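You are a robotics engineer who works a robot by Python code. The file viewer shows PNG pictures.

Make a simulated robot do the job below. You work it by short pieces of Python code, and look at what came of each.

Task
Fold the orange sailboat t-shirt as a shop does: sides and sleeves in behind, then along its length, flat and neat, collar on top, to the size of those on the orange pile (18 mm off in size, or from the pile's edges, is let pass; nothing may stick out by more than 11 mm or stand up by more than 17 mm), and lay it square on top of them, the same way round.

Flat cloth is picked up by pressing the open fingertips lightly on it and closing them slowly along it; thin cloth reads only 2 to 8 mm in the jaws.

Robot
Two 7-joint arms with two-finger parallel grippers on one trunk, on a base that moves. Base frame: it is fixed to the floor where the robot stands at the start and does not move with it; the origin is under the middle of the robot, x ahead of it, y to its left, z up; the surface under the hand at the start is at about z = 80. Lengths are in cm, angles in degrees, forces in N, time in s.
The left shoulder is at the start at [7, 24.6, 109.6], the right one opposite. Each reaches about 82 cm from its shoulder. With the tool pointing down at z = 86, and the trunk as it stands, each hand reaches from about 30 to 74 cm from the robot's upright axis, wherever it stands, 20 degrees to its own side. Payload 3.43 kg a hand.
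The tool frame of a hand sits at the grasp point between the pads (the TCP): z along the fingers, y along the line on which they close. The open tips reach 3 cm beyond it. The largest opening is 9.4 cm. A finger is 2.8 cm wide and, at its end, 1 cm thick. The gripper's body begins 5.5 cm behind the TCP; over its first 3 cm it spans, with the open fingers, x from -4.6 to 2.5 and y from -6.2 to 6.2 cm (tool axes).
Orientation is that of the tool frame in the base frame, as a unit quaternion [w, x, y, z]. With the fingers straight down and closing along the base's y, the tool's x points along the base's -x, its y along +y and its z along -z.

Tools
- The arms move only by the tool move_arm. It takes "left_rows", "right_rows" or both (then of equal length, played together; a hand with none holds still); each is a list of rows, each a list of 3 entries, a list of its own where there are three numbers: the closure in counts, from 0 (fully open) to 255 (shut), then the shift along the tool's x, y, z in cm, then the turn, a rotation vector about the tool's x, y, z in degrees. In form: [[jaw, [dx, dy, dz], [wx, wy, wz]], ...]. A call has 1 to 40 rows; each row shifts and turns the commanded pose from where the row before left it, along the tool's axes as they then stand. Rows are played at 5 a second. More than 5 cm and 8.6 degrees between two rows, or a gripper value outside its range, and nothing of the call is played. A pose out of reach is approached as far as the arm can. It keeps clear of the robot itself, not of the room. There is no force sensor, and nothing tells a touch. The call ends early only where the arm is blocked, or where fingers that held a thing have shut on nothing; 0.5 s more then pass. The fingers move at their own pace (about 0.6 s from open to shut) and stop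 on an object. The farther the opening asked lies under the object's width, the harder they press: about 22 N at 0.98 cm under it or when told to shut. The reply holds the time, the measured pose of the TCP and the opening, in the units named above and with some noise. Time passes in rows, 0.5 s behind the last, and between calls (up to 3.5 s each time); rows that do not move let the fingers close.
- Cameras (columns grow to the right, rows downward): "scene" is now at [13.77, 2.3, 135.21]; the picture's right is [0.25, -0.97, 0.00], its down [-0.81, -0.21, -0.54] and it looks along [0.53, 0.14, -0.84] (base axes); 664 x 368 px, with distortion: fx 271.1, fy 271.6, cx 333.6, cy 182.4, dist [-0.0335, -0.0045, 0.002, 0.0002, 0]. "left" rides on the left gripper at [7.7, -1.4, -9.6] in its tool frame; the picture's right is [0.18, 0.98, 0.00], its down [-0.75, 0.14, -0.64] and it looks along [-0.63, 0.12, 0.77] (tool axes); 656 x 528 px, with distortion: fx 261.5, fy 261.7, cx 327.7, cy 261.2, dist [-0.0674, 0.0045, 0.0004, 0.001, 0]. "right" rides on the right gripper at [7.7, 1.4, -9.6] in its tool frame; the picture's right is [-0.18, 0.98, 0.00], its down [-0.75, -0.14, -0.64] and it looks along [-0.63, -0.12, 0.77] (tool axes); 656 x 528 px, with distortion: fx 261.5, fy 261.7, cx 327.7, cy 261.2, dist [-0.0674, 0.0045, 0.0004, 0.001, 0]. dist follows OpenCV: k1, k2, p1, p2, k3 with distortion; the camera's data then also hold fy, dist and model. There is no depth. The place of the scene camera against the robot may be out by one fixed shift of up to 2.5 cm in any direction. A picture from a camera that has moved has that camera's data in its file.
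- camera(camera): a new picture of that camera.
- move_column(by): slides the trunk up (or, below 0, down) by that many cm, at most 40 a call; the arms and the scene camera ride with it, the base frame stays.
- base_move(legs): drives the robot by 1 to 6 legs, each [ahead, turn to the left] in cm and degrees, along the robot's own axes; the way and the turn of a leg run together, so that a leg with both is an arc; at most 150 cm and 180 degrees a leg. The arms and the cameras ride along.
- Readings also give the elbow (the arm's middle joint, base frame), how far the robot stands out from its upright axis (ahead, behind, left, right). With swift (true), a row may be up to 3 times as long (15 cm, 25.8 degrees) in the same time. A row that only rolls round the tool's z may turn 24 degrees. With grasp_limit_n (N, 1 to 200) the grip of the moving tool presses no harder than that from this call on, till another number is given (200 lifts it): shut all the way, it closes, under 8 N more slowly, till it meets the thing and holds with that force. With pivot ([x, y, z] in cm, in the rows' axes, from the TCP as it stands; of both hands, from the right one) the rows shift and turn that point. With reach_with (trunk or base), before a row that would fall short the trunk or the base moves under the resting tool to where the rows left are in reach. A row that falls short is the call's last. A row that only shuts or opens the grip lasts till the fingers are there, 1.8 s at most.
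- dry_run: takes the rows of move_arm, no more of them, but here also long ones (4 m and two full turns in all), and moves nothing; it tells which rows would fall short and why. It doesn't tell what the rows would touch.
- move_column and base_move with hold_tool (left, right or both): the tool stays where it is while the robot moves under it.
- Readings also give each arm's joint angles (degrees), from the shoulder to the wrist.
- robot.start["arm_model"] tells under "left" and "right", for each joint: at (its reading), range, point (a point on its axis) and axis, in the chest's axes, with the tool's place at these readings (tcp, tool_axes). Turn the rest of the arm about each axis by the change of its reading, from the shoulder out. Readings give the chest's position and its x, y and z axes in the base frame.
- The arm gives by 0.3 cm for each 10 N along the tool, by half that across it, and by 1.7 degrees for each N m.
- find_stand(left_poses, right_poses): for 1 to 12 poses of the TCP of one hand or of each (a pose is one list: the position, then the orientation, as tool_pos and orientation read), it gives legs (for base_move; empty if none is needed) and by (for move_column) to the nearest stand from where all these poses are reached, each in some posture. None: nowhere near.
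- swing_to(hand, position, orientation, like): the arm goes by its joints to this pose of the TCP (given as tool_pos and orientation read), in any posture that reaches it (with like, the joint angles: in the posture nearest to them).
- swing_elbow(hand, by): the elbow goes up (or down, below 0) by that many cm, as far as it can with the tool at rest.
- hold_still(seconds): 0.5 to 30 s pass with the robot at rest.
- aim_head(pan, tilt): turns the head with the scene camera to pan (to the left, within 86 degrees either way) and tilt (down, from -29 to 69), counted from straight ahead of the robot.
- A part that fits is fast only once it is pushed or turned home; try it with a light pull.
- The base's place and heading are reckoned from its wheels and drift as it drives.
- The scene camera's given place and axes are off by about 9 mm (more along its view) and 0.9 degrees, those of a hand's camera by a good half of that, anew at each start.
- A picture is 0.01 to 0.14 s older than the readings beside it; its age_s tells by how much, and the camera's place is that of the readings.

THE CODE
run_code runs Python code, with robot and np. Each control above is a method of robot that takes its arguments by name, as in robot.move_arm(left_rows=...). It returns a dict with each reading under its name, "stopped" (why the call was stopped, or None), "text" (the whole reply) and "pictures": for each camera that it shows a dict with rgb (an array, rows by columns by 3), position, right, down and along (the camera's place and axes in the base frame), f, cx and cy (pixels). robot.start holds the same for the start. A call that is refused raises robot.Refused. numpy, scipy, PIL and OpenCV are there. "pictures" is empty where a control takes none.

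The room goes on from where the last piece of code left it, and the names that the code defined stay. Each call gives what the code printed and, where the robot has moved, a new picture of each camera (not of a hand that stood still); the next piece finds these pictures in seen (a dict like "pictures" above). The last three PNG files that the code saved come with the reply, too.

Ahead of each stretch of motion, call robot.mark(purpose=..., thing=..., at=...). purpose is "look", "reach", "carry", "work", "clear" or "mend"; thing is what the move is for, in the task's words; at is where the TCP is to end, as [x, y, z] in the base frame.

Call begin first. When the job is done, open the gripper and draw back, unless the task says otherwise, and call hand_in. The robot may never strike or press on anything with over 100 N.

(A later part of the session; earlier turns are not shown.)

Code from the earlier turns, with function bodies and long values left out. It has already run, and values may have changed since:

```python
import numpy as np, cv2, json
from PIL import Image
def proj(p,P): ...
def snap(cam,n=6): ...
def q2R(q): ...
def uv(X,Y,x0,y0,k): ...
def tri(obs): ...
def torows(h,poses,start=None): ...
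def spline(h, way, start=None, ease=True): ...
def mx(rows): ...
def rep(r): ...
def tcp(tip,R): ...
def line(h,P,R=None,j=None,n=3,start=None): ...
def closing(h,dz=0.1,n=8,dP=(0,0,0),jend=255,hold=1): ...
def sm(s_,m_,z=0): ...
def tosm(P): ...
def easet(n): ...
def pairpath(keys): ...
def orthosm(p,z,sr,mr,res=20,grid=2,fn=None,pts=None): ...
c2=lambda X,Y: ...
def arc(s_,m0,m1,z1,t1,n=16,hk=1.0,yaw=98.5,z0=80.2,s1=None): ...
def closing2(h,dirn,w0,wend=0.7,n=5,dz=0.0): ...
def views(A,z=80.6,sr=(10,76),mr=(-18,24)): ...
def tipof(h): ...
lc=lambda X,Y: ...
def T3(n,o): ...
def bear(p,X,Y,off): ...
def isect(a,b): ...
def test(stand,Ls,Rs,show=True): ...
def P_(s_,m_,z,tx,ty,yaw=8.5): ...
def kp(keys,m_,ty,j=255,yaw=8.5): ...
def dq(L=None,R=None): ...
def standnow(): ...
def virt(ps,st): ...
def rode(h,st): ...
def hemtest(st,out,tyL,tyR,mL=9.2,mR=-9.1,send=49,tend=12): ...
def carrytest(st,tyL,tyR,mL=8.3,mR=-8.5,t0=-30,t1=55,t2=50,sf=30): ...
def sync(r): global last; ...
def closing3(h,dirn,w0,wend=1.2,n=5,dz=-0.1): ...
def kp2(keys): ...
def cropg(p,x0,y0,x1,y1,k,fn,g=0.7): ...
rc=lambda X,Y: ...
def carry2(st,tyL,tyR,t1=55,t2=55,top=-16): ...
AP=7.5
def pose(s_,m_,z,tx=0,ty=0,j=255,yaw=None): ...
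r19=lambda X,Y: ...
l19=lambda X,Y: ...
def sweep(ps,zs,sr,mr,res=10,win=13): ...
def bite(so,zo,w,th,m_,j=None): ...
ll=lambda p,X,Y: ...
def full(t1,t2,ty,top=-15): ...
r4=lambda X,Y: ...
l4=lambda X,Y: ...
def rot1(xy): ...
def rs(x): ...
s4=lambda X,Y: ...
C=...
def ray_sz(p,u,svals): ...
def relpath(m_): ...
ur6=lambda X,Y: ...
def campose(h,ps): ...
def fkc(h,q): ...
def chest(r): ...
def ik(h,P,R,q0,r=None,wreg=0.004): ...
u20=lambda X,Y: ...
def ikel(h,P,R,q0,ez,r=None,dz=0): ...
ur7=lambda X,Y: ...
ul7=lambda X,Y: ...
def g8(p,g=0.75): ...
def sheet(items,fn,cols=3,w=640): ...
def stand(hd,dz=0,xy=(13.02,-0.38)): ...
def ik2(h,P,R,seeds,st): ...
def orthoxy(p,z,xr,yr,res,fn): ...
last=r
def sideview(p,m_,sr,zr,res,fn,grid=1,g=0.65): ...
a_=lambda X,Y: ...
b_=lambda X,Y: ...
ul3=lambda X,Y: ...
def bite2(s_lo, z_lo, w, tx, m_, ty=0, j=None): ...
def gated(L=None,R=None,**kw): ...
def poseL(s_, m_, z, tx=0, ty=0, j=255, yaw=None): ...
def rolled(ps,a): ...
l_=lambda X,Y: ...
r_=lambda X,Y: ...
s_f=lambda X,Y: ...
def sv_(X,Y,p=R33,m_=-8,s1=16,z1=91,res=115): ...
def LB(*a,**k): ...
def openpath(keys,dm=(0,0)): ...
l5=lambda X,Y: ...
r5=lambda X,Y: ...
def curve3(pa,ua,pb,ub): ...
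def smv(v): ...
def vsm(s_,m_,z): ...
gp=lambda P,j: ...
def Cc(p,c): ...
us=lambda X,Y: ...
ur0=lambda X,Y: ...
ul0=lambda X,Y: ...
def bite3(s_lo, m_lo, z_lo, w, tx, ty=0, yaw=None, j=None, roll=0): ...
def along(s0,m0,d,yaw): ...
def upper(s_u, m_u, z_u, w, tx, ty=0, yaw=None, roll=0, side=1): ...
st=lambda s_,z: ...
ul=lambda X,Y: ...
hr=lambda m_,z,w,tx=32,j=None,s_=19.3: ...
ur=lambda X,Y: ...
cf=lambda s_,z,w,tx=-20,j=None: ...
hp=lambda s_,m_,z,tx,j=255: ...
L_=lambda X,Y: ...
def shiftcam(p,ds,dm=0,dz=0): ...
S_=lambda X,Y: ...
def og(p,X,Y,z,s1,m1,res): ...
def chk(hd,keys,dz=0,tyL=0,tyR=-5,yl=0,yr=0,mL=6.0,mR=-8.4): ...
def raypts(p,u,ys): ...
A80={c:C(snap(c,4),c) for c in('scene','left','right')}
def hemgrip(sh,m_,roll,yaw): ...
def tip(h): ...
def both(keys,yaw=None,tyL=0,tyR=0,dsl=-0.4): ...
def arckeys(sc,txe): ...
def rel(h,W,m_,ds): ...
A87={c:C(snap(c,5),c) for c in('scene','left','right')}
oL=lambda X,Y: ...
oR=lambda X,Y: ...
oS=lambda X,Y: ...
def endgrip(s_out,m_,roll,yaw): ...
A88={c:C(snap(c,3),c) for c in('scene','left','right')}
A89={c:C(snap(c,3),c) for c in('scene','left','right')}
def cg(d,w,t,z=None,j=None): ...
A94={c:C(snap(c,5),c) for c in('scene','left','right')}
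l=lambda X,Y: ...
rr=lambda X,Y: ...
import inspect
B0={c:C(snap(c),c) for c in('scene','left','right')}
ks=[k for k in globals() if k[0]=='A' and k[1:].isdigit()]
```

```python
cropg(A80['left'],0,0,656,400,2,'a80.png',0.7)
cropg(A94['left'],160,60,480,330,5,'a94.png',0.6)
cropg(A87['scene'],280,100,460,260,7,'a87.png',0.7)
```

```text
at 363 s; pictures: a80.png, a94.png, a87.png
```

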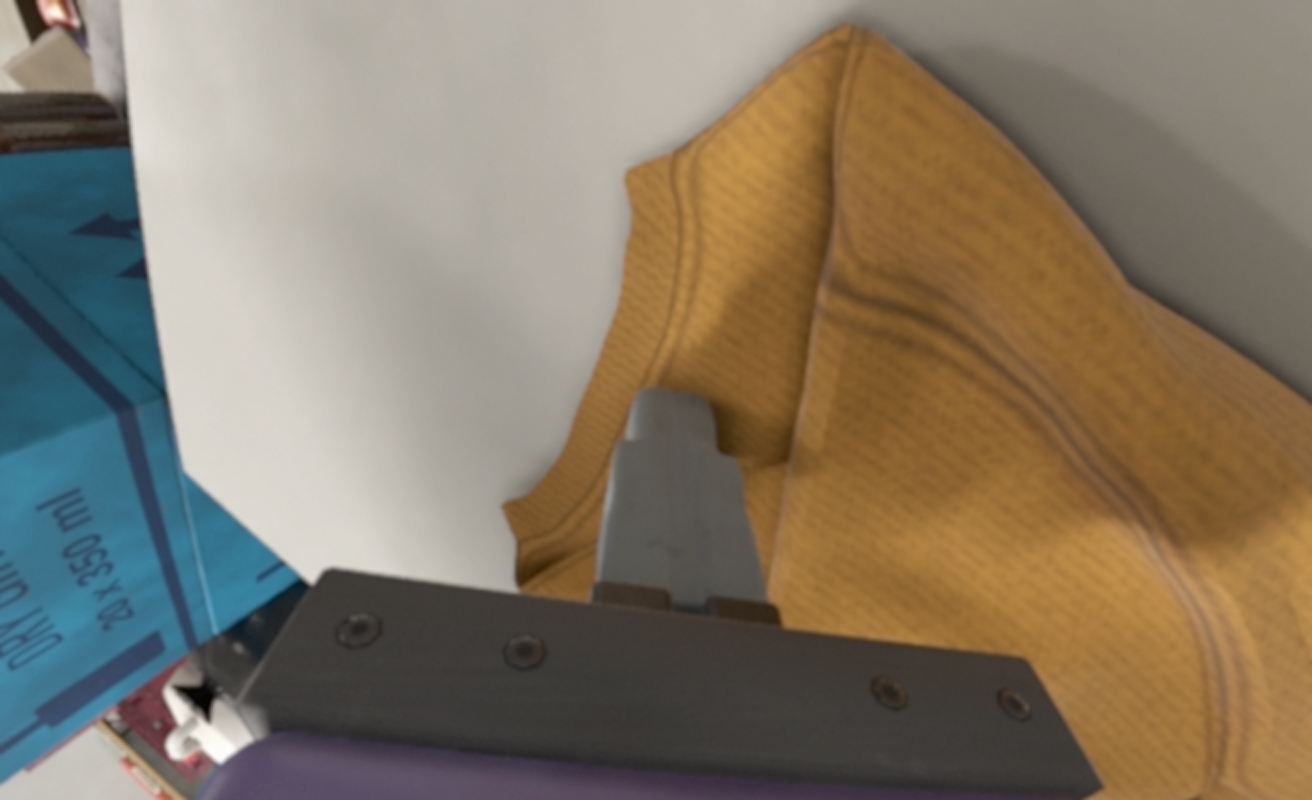

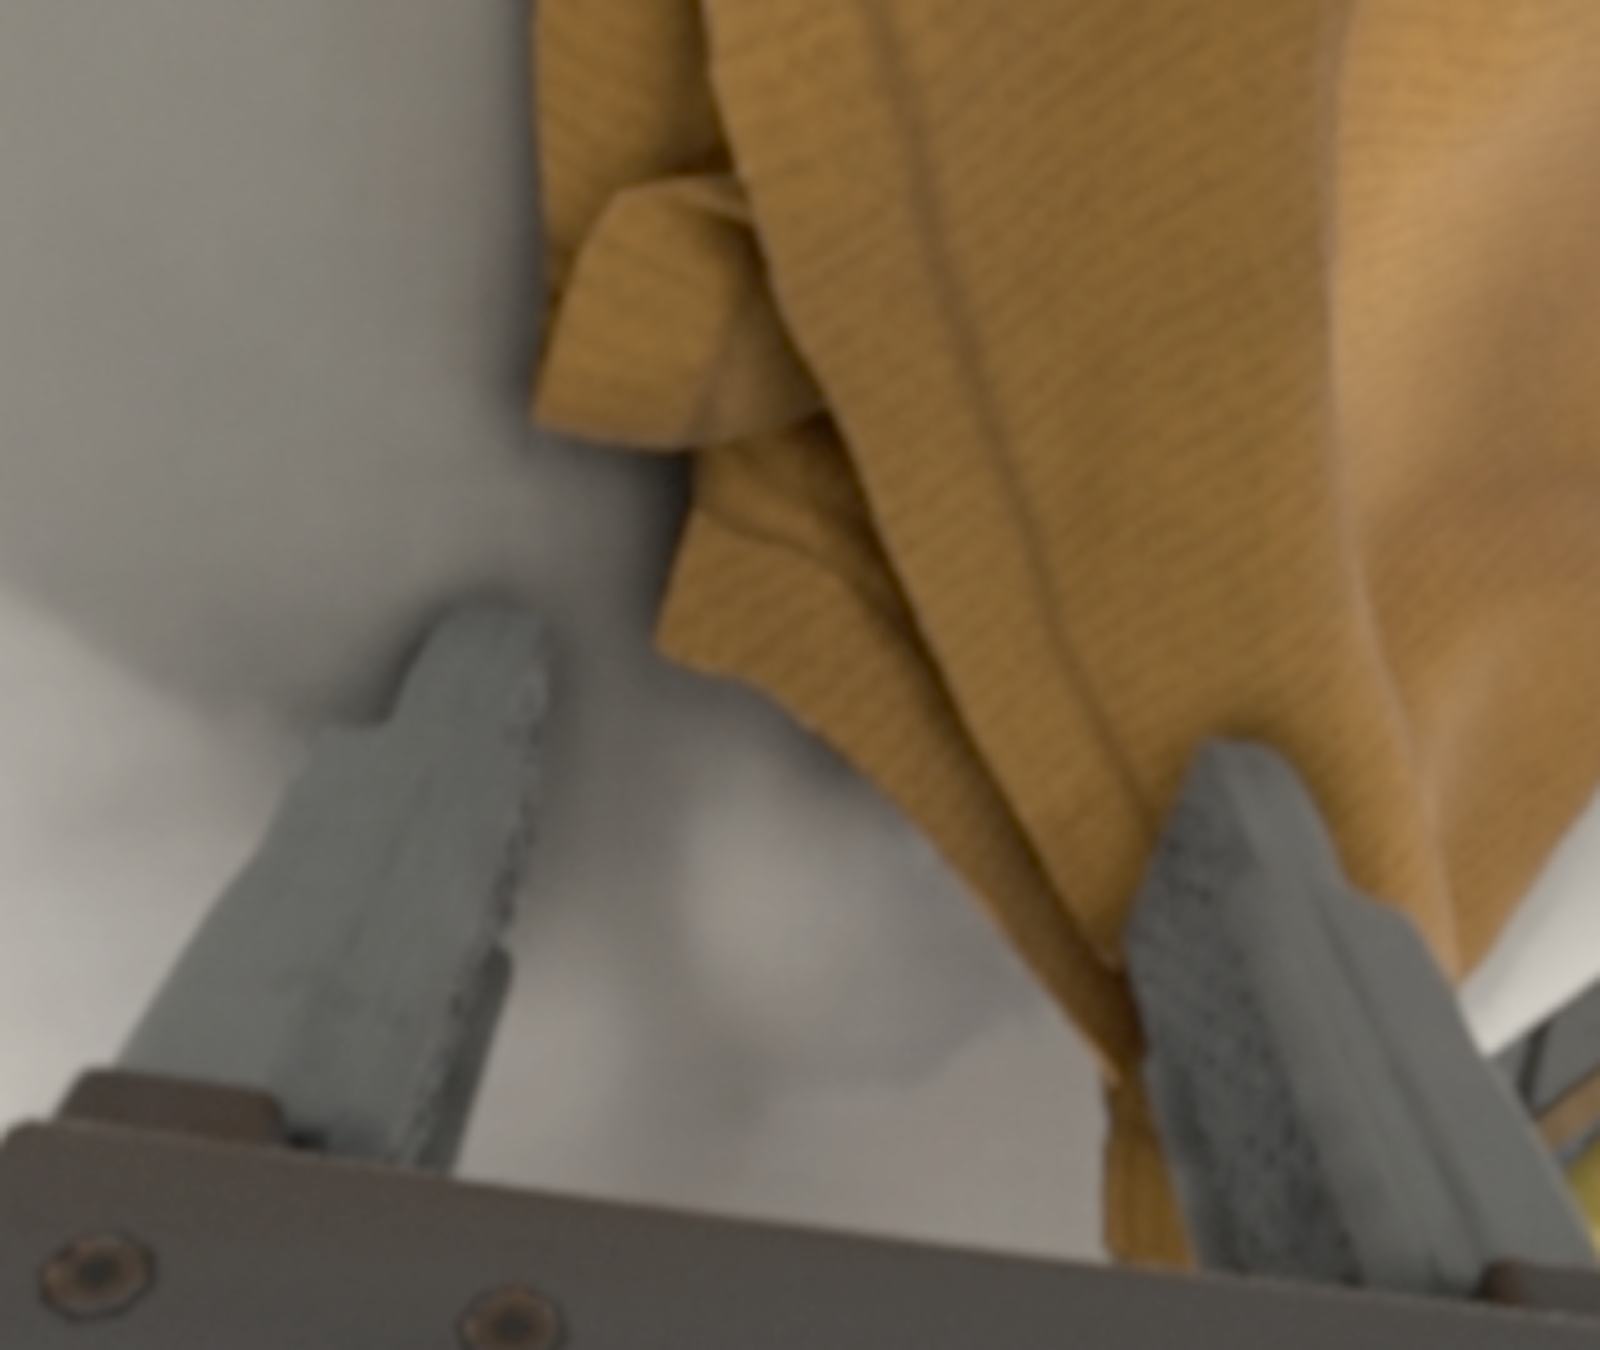

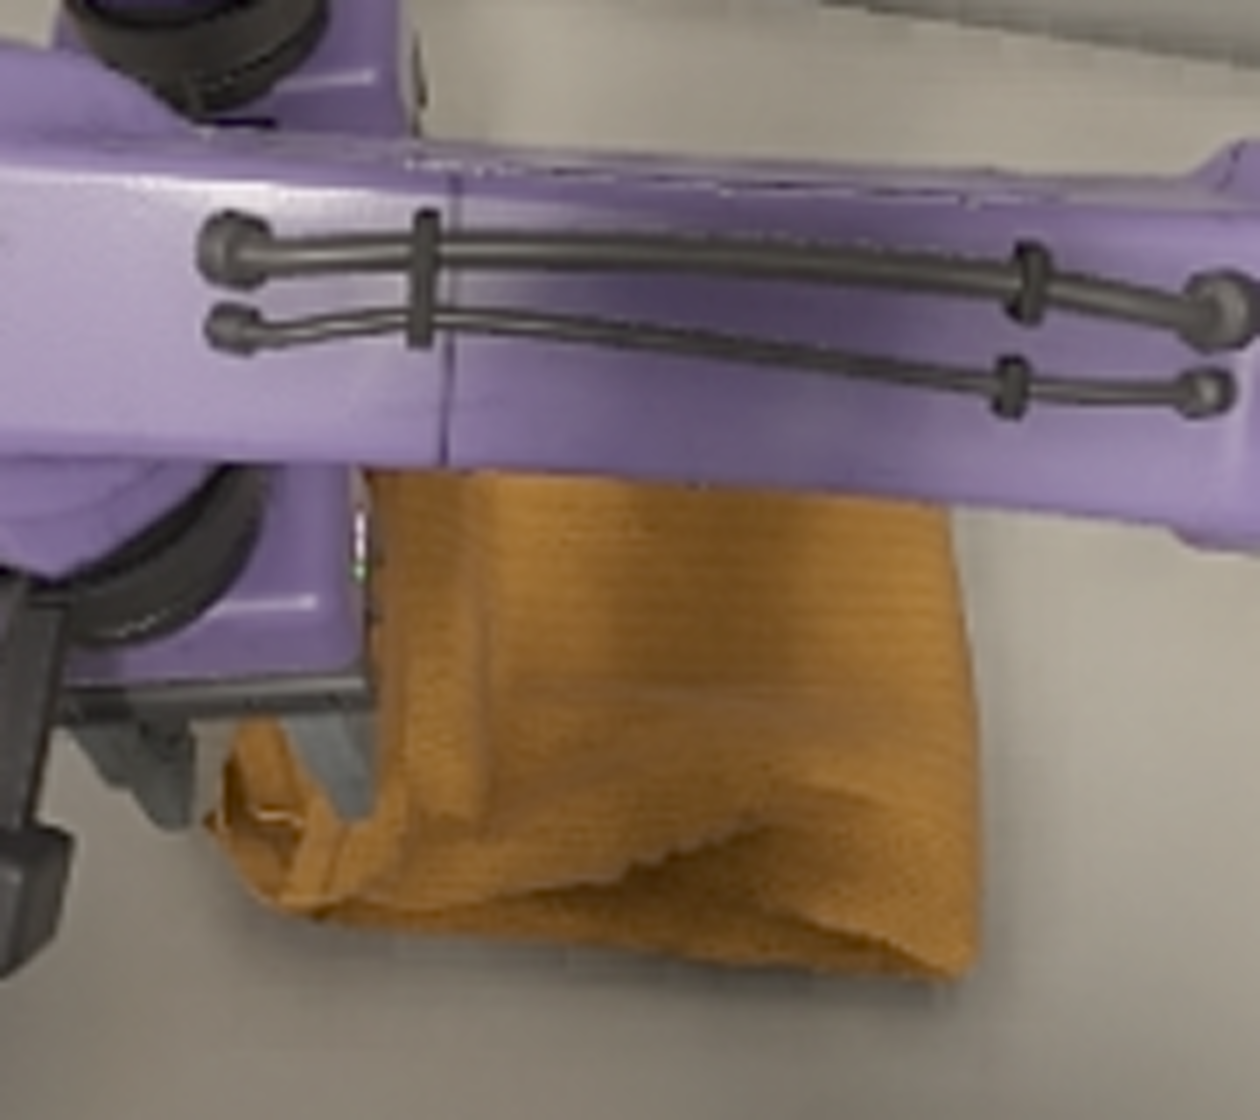

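```python
def padpts(h,r=None):
    r=r or last; P=np.array(r[h+'_tool_pos']); R=q2R(r[h+'_orientation']); w=r[h+'_width']
    out={}
    for sg in(1,-1):
        out[sg]=lambda x,d,sg=sg: P+R@np.array([x,sg*w/2,3-d])
    return out,R
def drawpad(p,x0,y0,x1,y1,k,fn,h='left',g=0.6,hw=1.4,extra=None):
    im=np.clip(255*(p['rgb']/255.)**g,0,255).astype(np.uint8)[y0:y1,x0:x1]
    im=np.ascontiguousarray(cv2.resize(im,None,fx=k,fy=k,interpolation=cv2.INTER_CUBIC))
    pp,R=padpts(h)
    f=lambda X:tuple(int(round(v)) for v in ((proj(p,np.array([X]))[0]+.5-[x0,y0])*k))
    for sg in pp:
        for d in(0,1,2,3):
            cv2.line(im,f(pp[sg](-hw,d)),f(pp[sg](hw,d)),(0,255,0) if d==0 else (0,255,255),1)
            cv2.putText(im,str(d),f(pp[sg](-hw,d)),0,0.6,(255,0,0),1)
        for x in(-hw,hw): cv2.line(im,f(pp[sg](x,0)),f(pp[sg](x,3)),(0,255,255),1)
    for x in(-hw,hw): cv2.line(im,f(pp[1](x,0)),f(pp[-1](x,0)),(255,0,255),1)
    for X in (extra or []): cv2.circle(im,f(X),5,(255,0,0),1)
    Image.fromarray(im).save(fn)
drawpad(B0['left'],180,100,460,330,6,'l.png')
drawpad(B0['right'],330,190,450,300,12,'r.png',g=0.5)
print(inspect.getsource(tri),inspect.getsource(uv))
```

```text
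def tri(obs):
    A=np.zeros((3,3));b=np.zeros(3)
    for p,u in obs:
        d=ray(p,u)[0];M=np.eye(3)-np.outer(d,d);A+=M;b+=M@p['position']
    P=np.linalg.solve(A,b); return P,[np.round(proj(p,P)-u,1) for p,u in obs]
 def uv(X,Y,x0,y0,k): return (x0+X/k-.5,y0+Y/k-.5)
at 363 s; pictures: l.png, r.png
```

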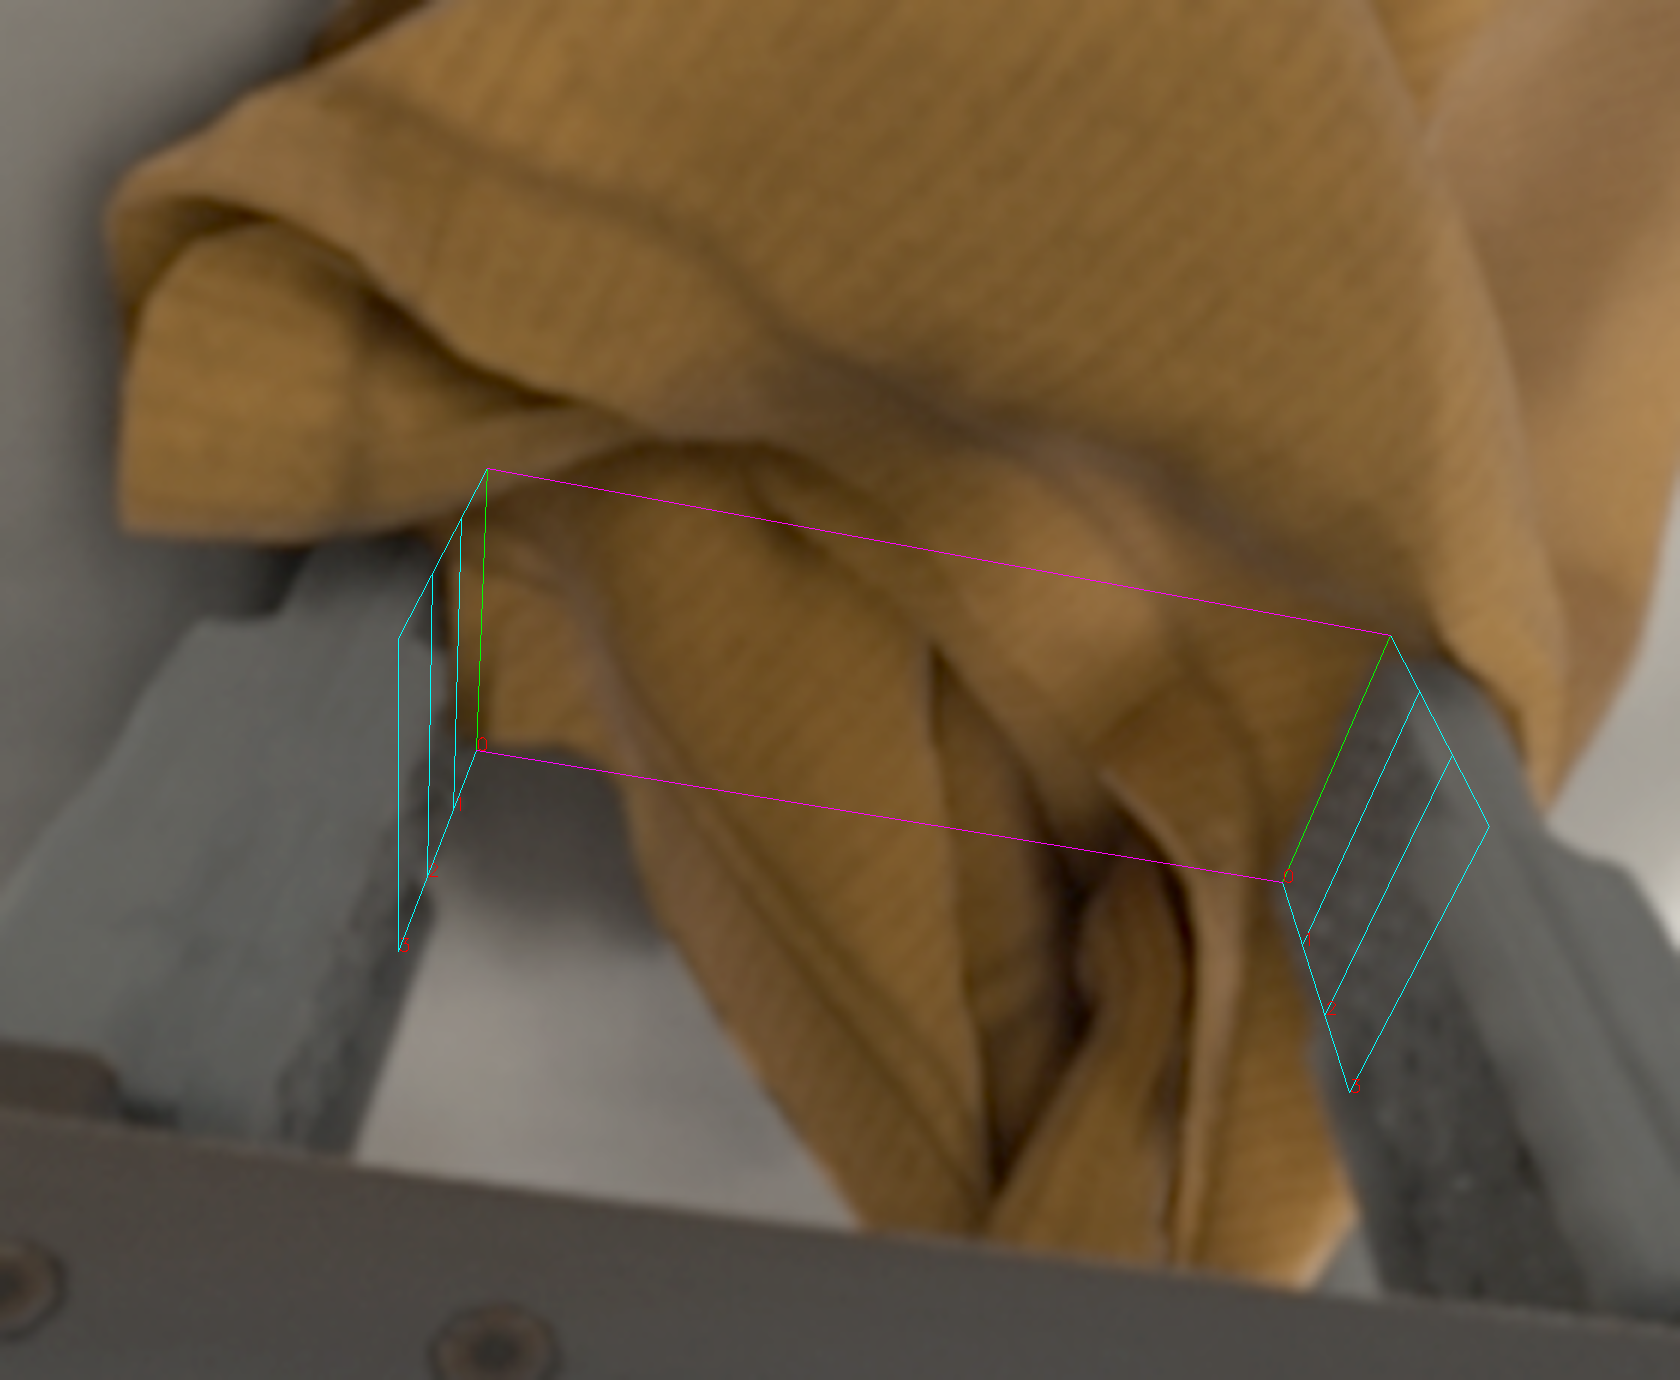

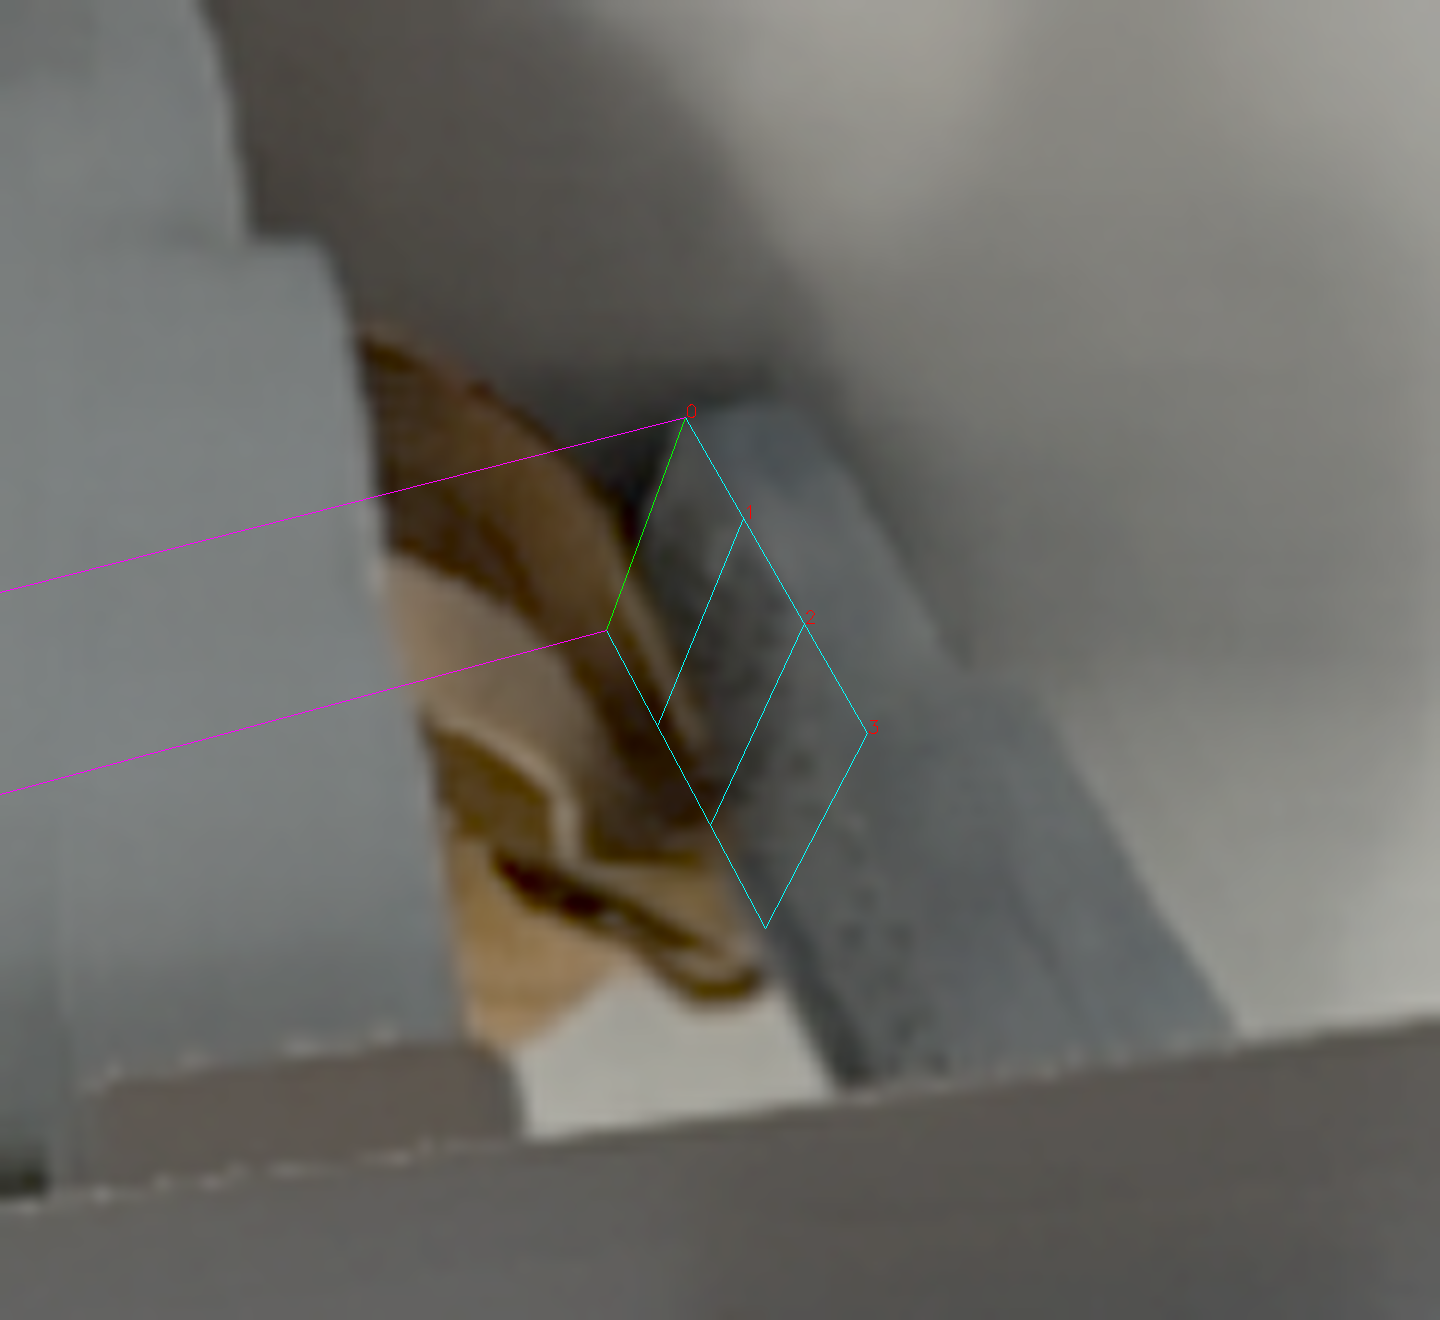

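```python
q=np.array(last['left_joint angles'],float)
def elb(E): 
    dx=max(E[0]-31.3,0); dy=max(57-E[1],0); dz=max(E[2]-104,0); return round(float(np.sqrt(dx*dx+dy*dy+dz*dz)),1)
for (s_,z_,tx,yw) in [(51.9,80.76,40,-14),(51.9,82,50,-14),(51.9,83,58,-14),(50.5,82.5,58,-14),(51.9,83,65,-14),(51.9,83,58,-22)]:
    P,R,j=bite3(s_,3.0,z_,8.0,tx,0,AP+yw,None,180)
    q1,e,pts=ik('left',P,R,q)
    print(s_,z_,tx,yw,round(e,2),q1.round(0),pts[3].round(1),elb(pts[3]),'wrist',tosm(pts[5]).round(1),pts[5][2].round(1))
W=spline('left',[(4,*bite3(51.9,3.0,81.9,8.0,49,0,AP-14,None,180)),(8,*bite3(51.9,3.0,83.0,8.0,58,0,AP-14,None,180))])
print(robot.dry_run(left_rows=torows('left',W))['text'])
```

```text
51.9 80.76 40 -14 0.0 [  72.   56.   96.  111.  -56.  -64. -122.] [ 40.5  45.1 104. ] 15.0 wrist [62.7  5.7] 100.2
51.9 82 50 -14 0.0 [  66.   60.  101.  110.  -46.  -61. -134.] [ 38.7  46.4 103.2] 12.9 wrist [65.8  6.5] 99.2
51.9 83 58 -14 0.0 [  61.   62.  105.  109.  -37.  -60. -144.] [ 37.4  47.1 102.5] 11.6 wrist [67.9  7. ] 98.0
50.5 82.5 58 -14 0.0 [  61.   60.  105.  108.  -39.  -58. -143.] [ 38.2  46.4 101.9] 12.7 wrist [66.5  7. ] 97.5
51.9 83 65 -14 0.0 [  55.   63.  109.  107.  -28.  -60. -153.] [ 36.4  47.4 101.3] 10.9 wrist [69.6  7.4] 95.9
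51.9 83 58 -22 0.0 [  62.   58.  106.  103.  -31.  -70. -147.] [ 38.8  45.9 101.9] 13.4 wrist [67.2  9.2] 98.0
every row is in reach
at 363 s; pictures: scene
```

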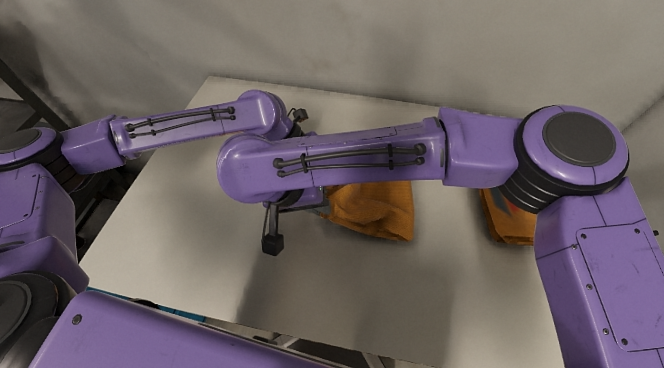

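```python
tg=bite3(51.7,3.2,82.7,8.0,55,0,AP-17,None,180)
robot.mark(purpose='mend',thing='orange sailboat t-shirt (far collar tip and hem)',at=[float(v) for v in tg[0]])
W=spline('left',[(7,*tg)])
r=gated(W)
print(r['left_elbow'],elb(r['left_elbow']),r['left_joint angles'])
B1={c:C(snap(c),c) for c in('left','right')}
drawpad(B1['left'],140,60,460,330,5,'l.png')
drawpad(B1['right'],280,150,450,300,8,'r.png',g=0.5)
```

```text
every row is in reach {'left': (np.float64(0.45), np.float64(2.86))}
t 365.1 stopped None chest [13.03, -0.36, 109.57]
left [59.69  7.52 87.57] off [ 0.1   0.06 -0.13] [-0.1  0.2 -0. ] w 7.98 q [62.8, 59.7, 104.1, 106.5, -37.9, -64.1, -141.7] elbow [38.5, 46.3, 102.41]
right [49.6   5.85 90.18] off [ 0.11 -0.01 -0.09] [ 0.1 -0.1  0.1] w 0.62 q [98.1, -8.0, 80.9, 96.5, -49.1, -129.4, 135.5] elbow [46.9, -20.2, 113.1]
[38.5, 46.3, 102.41] 12.9 [62.8, 59.7, 104.1, 106.5, -37.9, -64.1, -141.7]
at 365 s; pictures: scene, left, l.png, r.png
```

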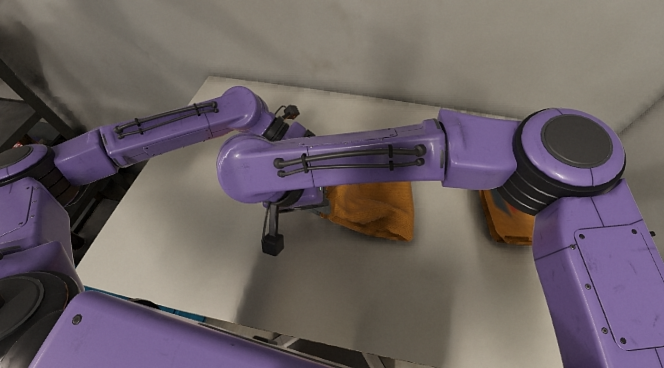

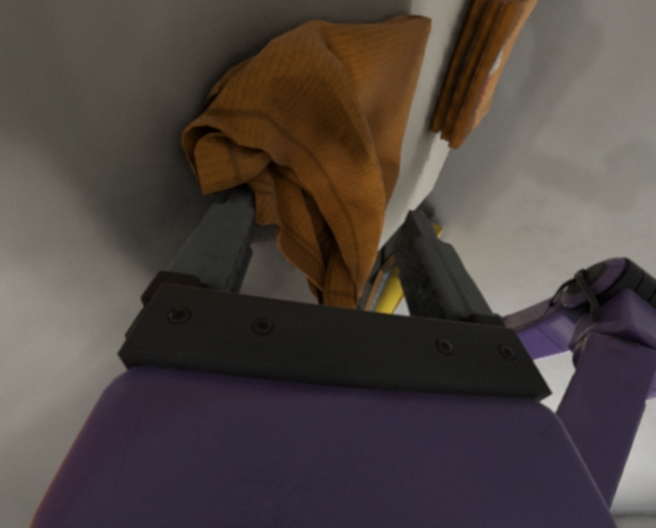

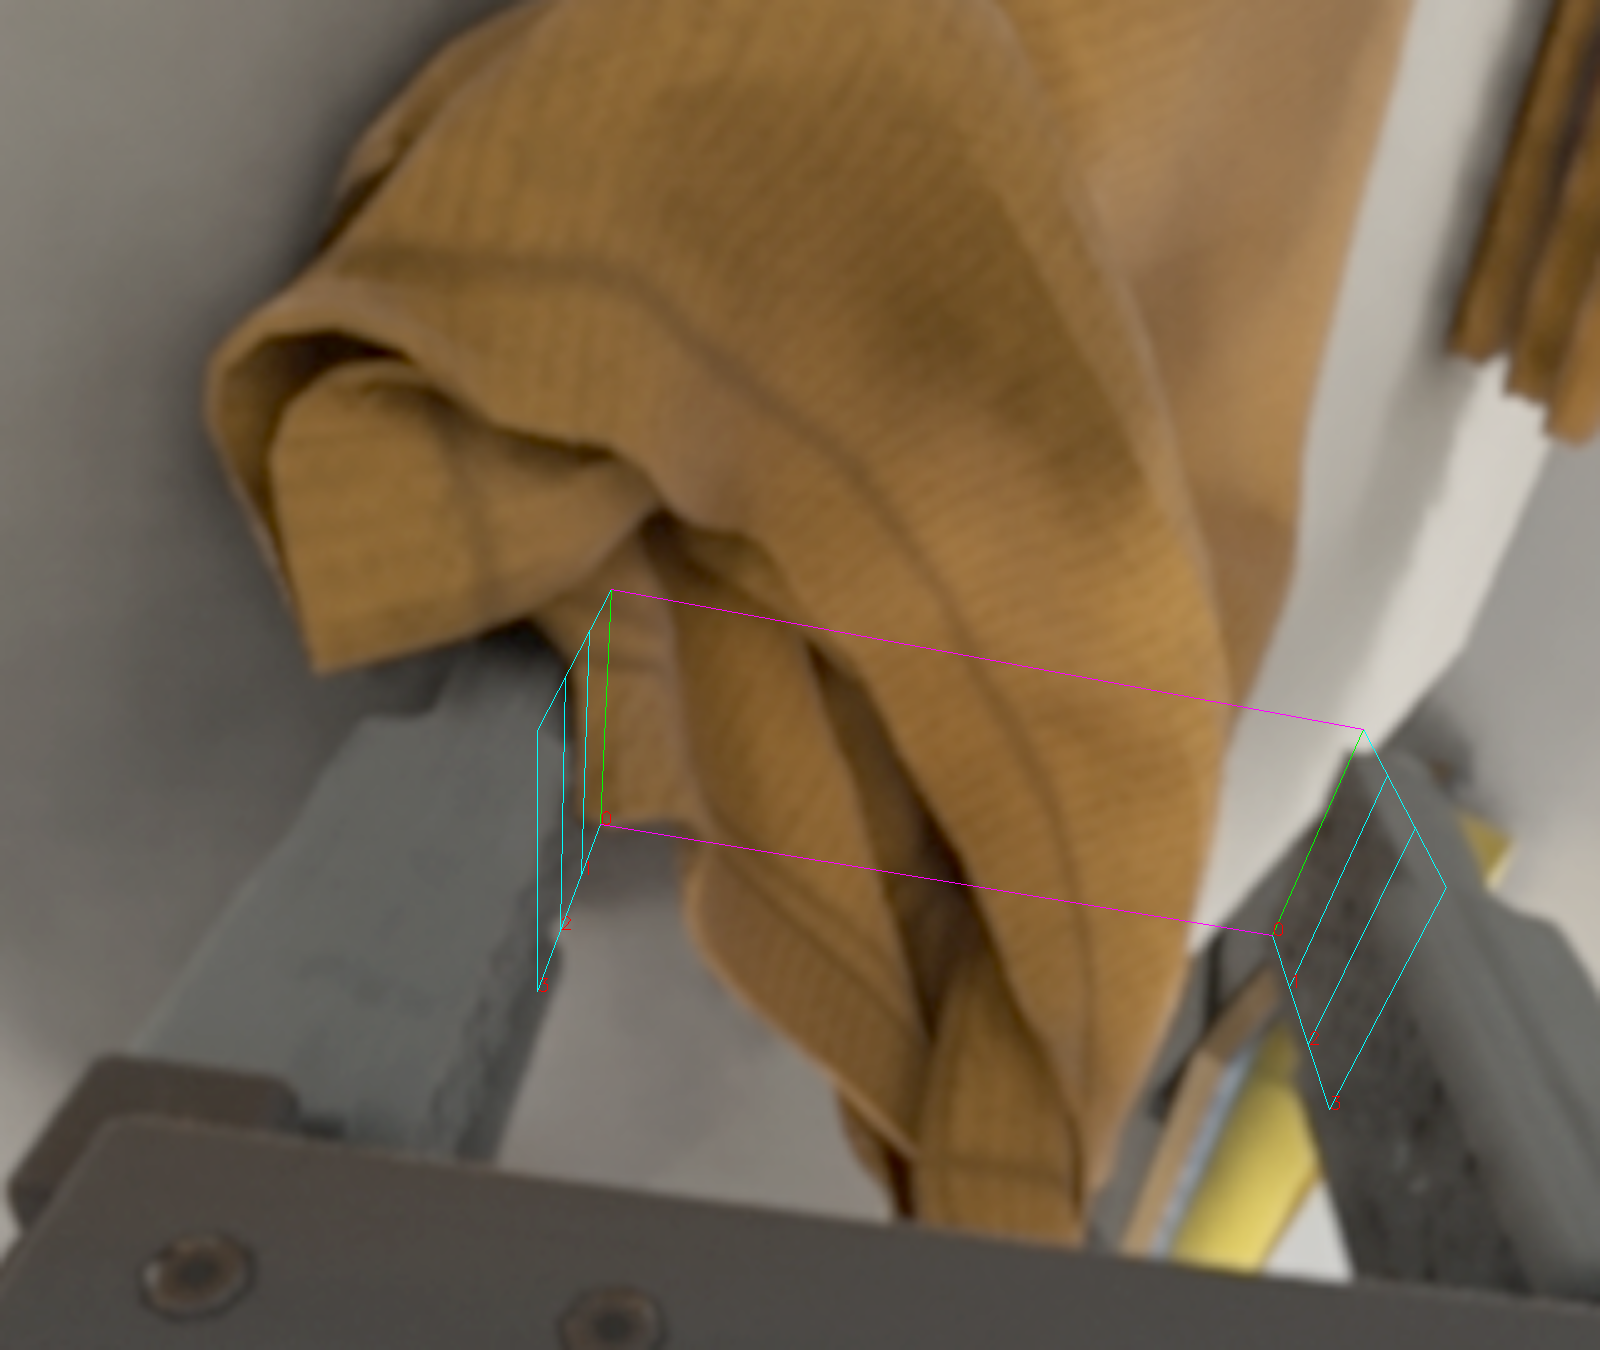

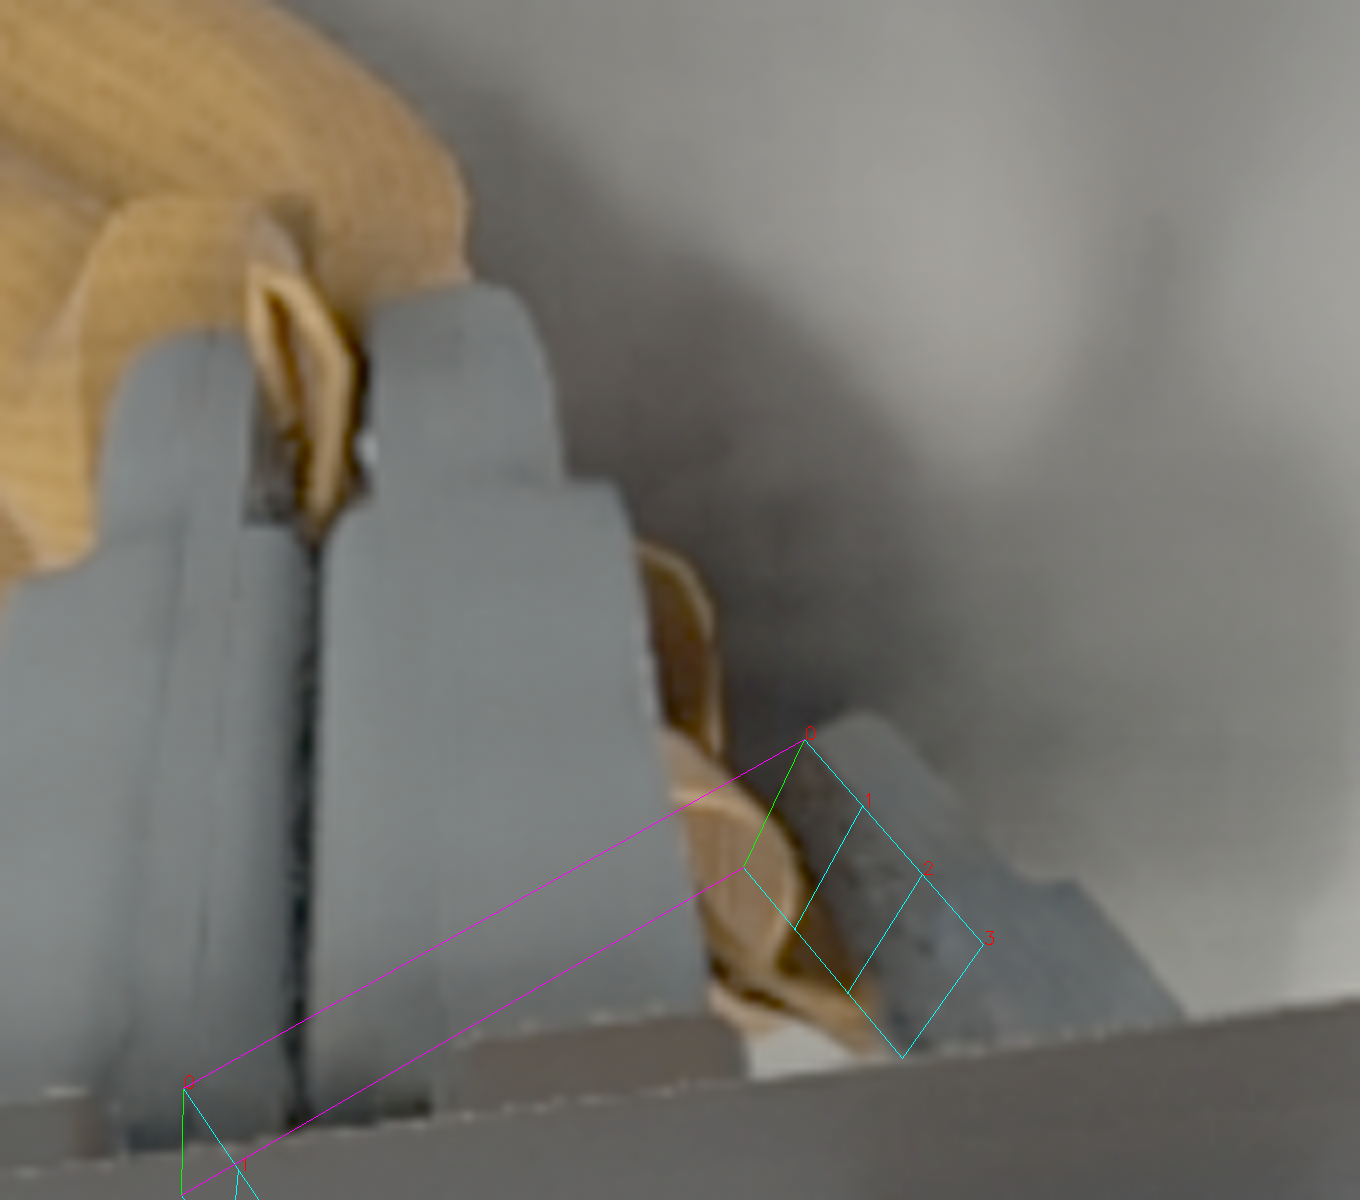

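```python
def toolfromcam(p,h):
    Cc=np.array([p['right'],p['down'],p['along']]).T
    ref=B1[h]; Cr=np.array([ref['right'],ref['down'],ref['along']]).T
    P,R=np.array(last[h+'_tool_pos']),q2R(last[h+'_orientation'])
    Rn=Cc@np.linalg.inv(Cr)@R; Pn=p['position']-Rn@(R.T@(ref['position']-P)); return Pn,Rn
def smv(v): return np.r_[tosm(sm(0,0,0)+v),v[2]]
for k in('A86','A87','A88','A89','A90','A94'):
    Pn,Rn=toolfromcam(globals()[k]['right'],'right'); T=Pn+3*Rn[:,2]
    print(k,tosm(T).round(2),T[2].round(2),'z',smv(Rn[:,2]).round(2),'x',smv(Rn[:,0]).round(2))
cropg(A88['right'],180,80,480,320,5,'a88.png',0.6)
cropg(A87['right'],180,80,480,320,5,'a87.png',0.6)
cropg(A89['right'],180,80,480,320,5,'a89.png',0.6)
```

```text
A86 [50.5  -7.23] 82.93 z [-0.6   0.07 -0.8 ] x [-0.05 -1.   -0.05]
A87 [51.47 -7.2 ] 87.98 z [-0.19  0.06 -0.98] x [-0.03 -1.   -0.05]
A88 [51.45 -7.09] 80.67 z [-0.44  0.01 -0.9 ] x [ 0.   -1.   -0.01]
A89 [50.75 -7.  ] 84.76 z [-0.42 -0.   -0.91] x [ 0. -1.  0.]
A90 [50.74 -7.06] 84.75 z [-0.42 -0.   -0.91] x [ 0. -1.  0.]
A94 [50.44 -6.17] 87.5 z [-0.39  0.23 -0.89] x [-0.09 -0.97 -0.21]
at 365 s; pictures: a88.png, a87.png, a89.png
```

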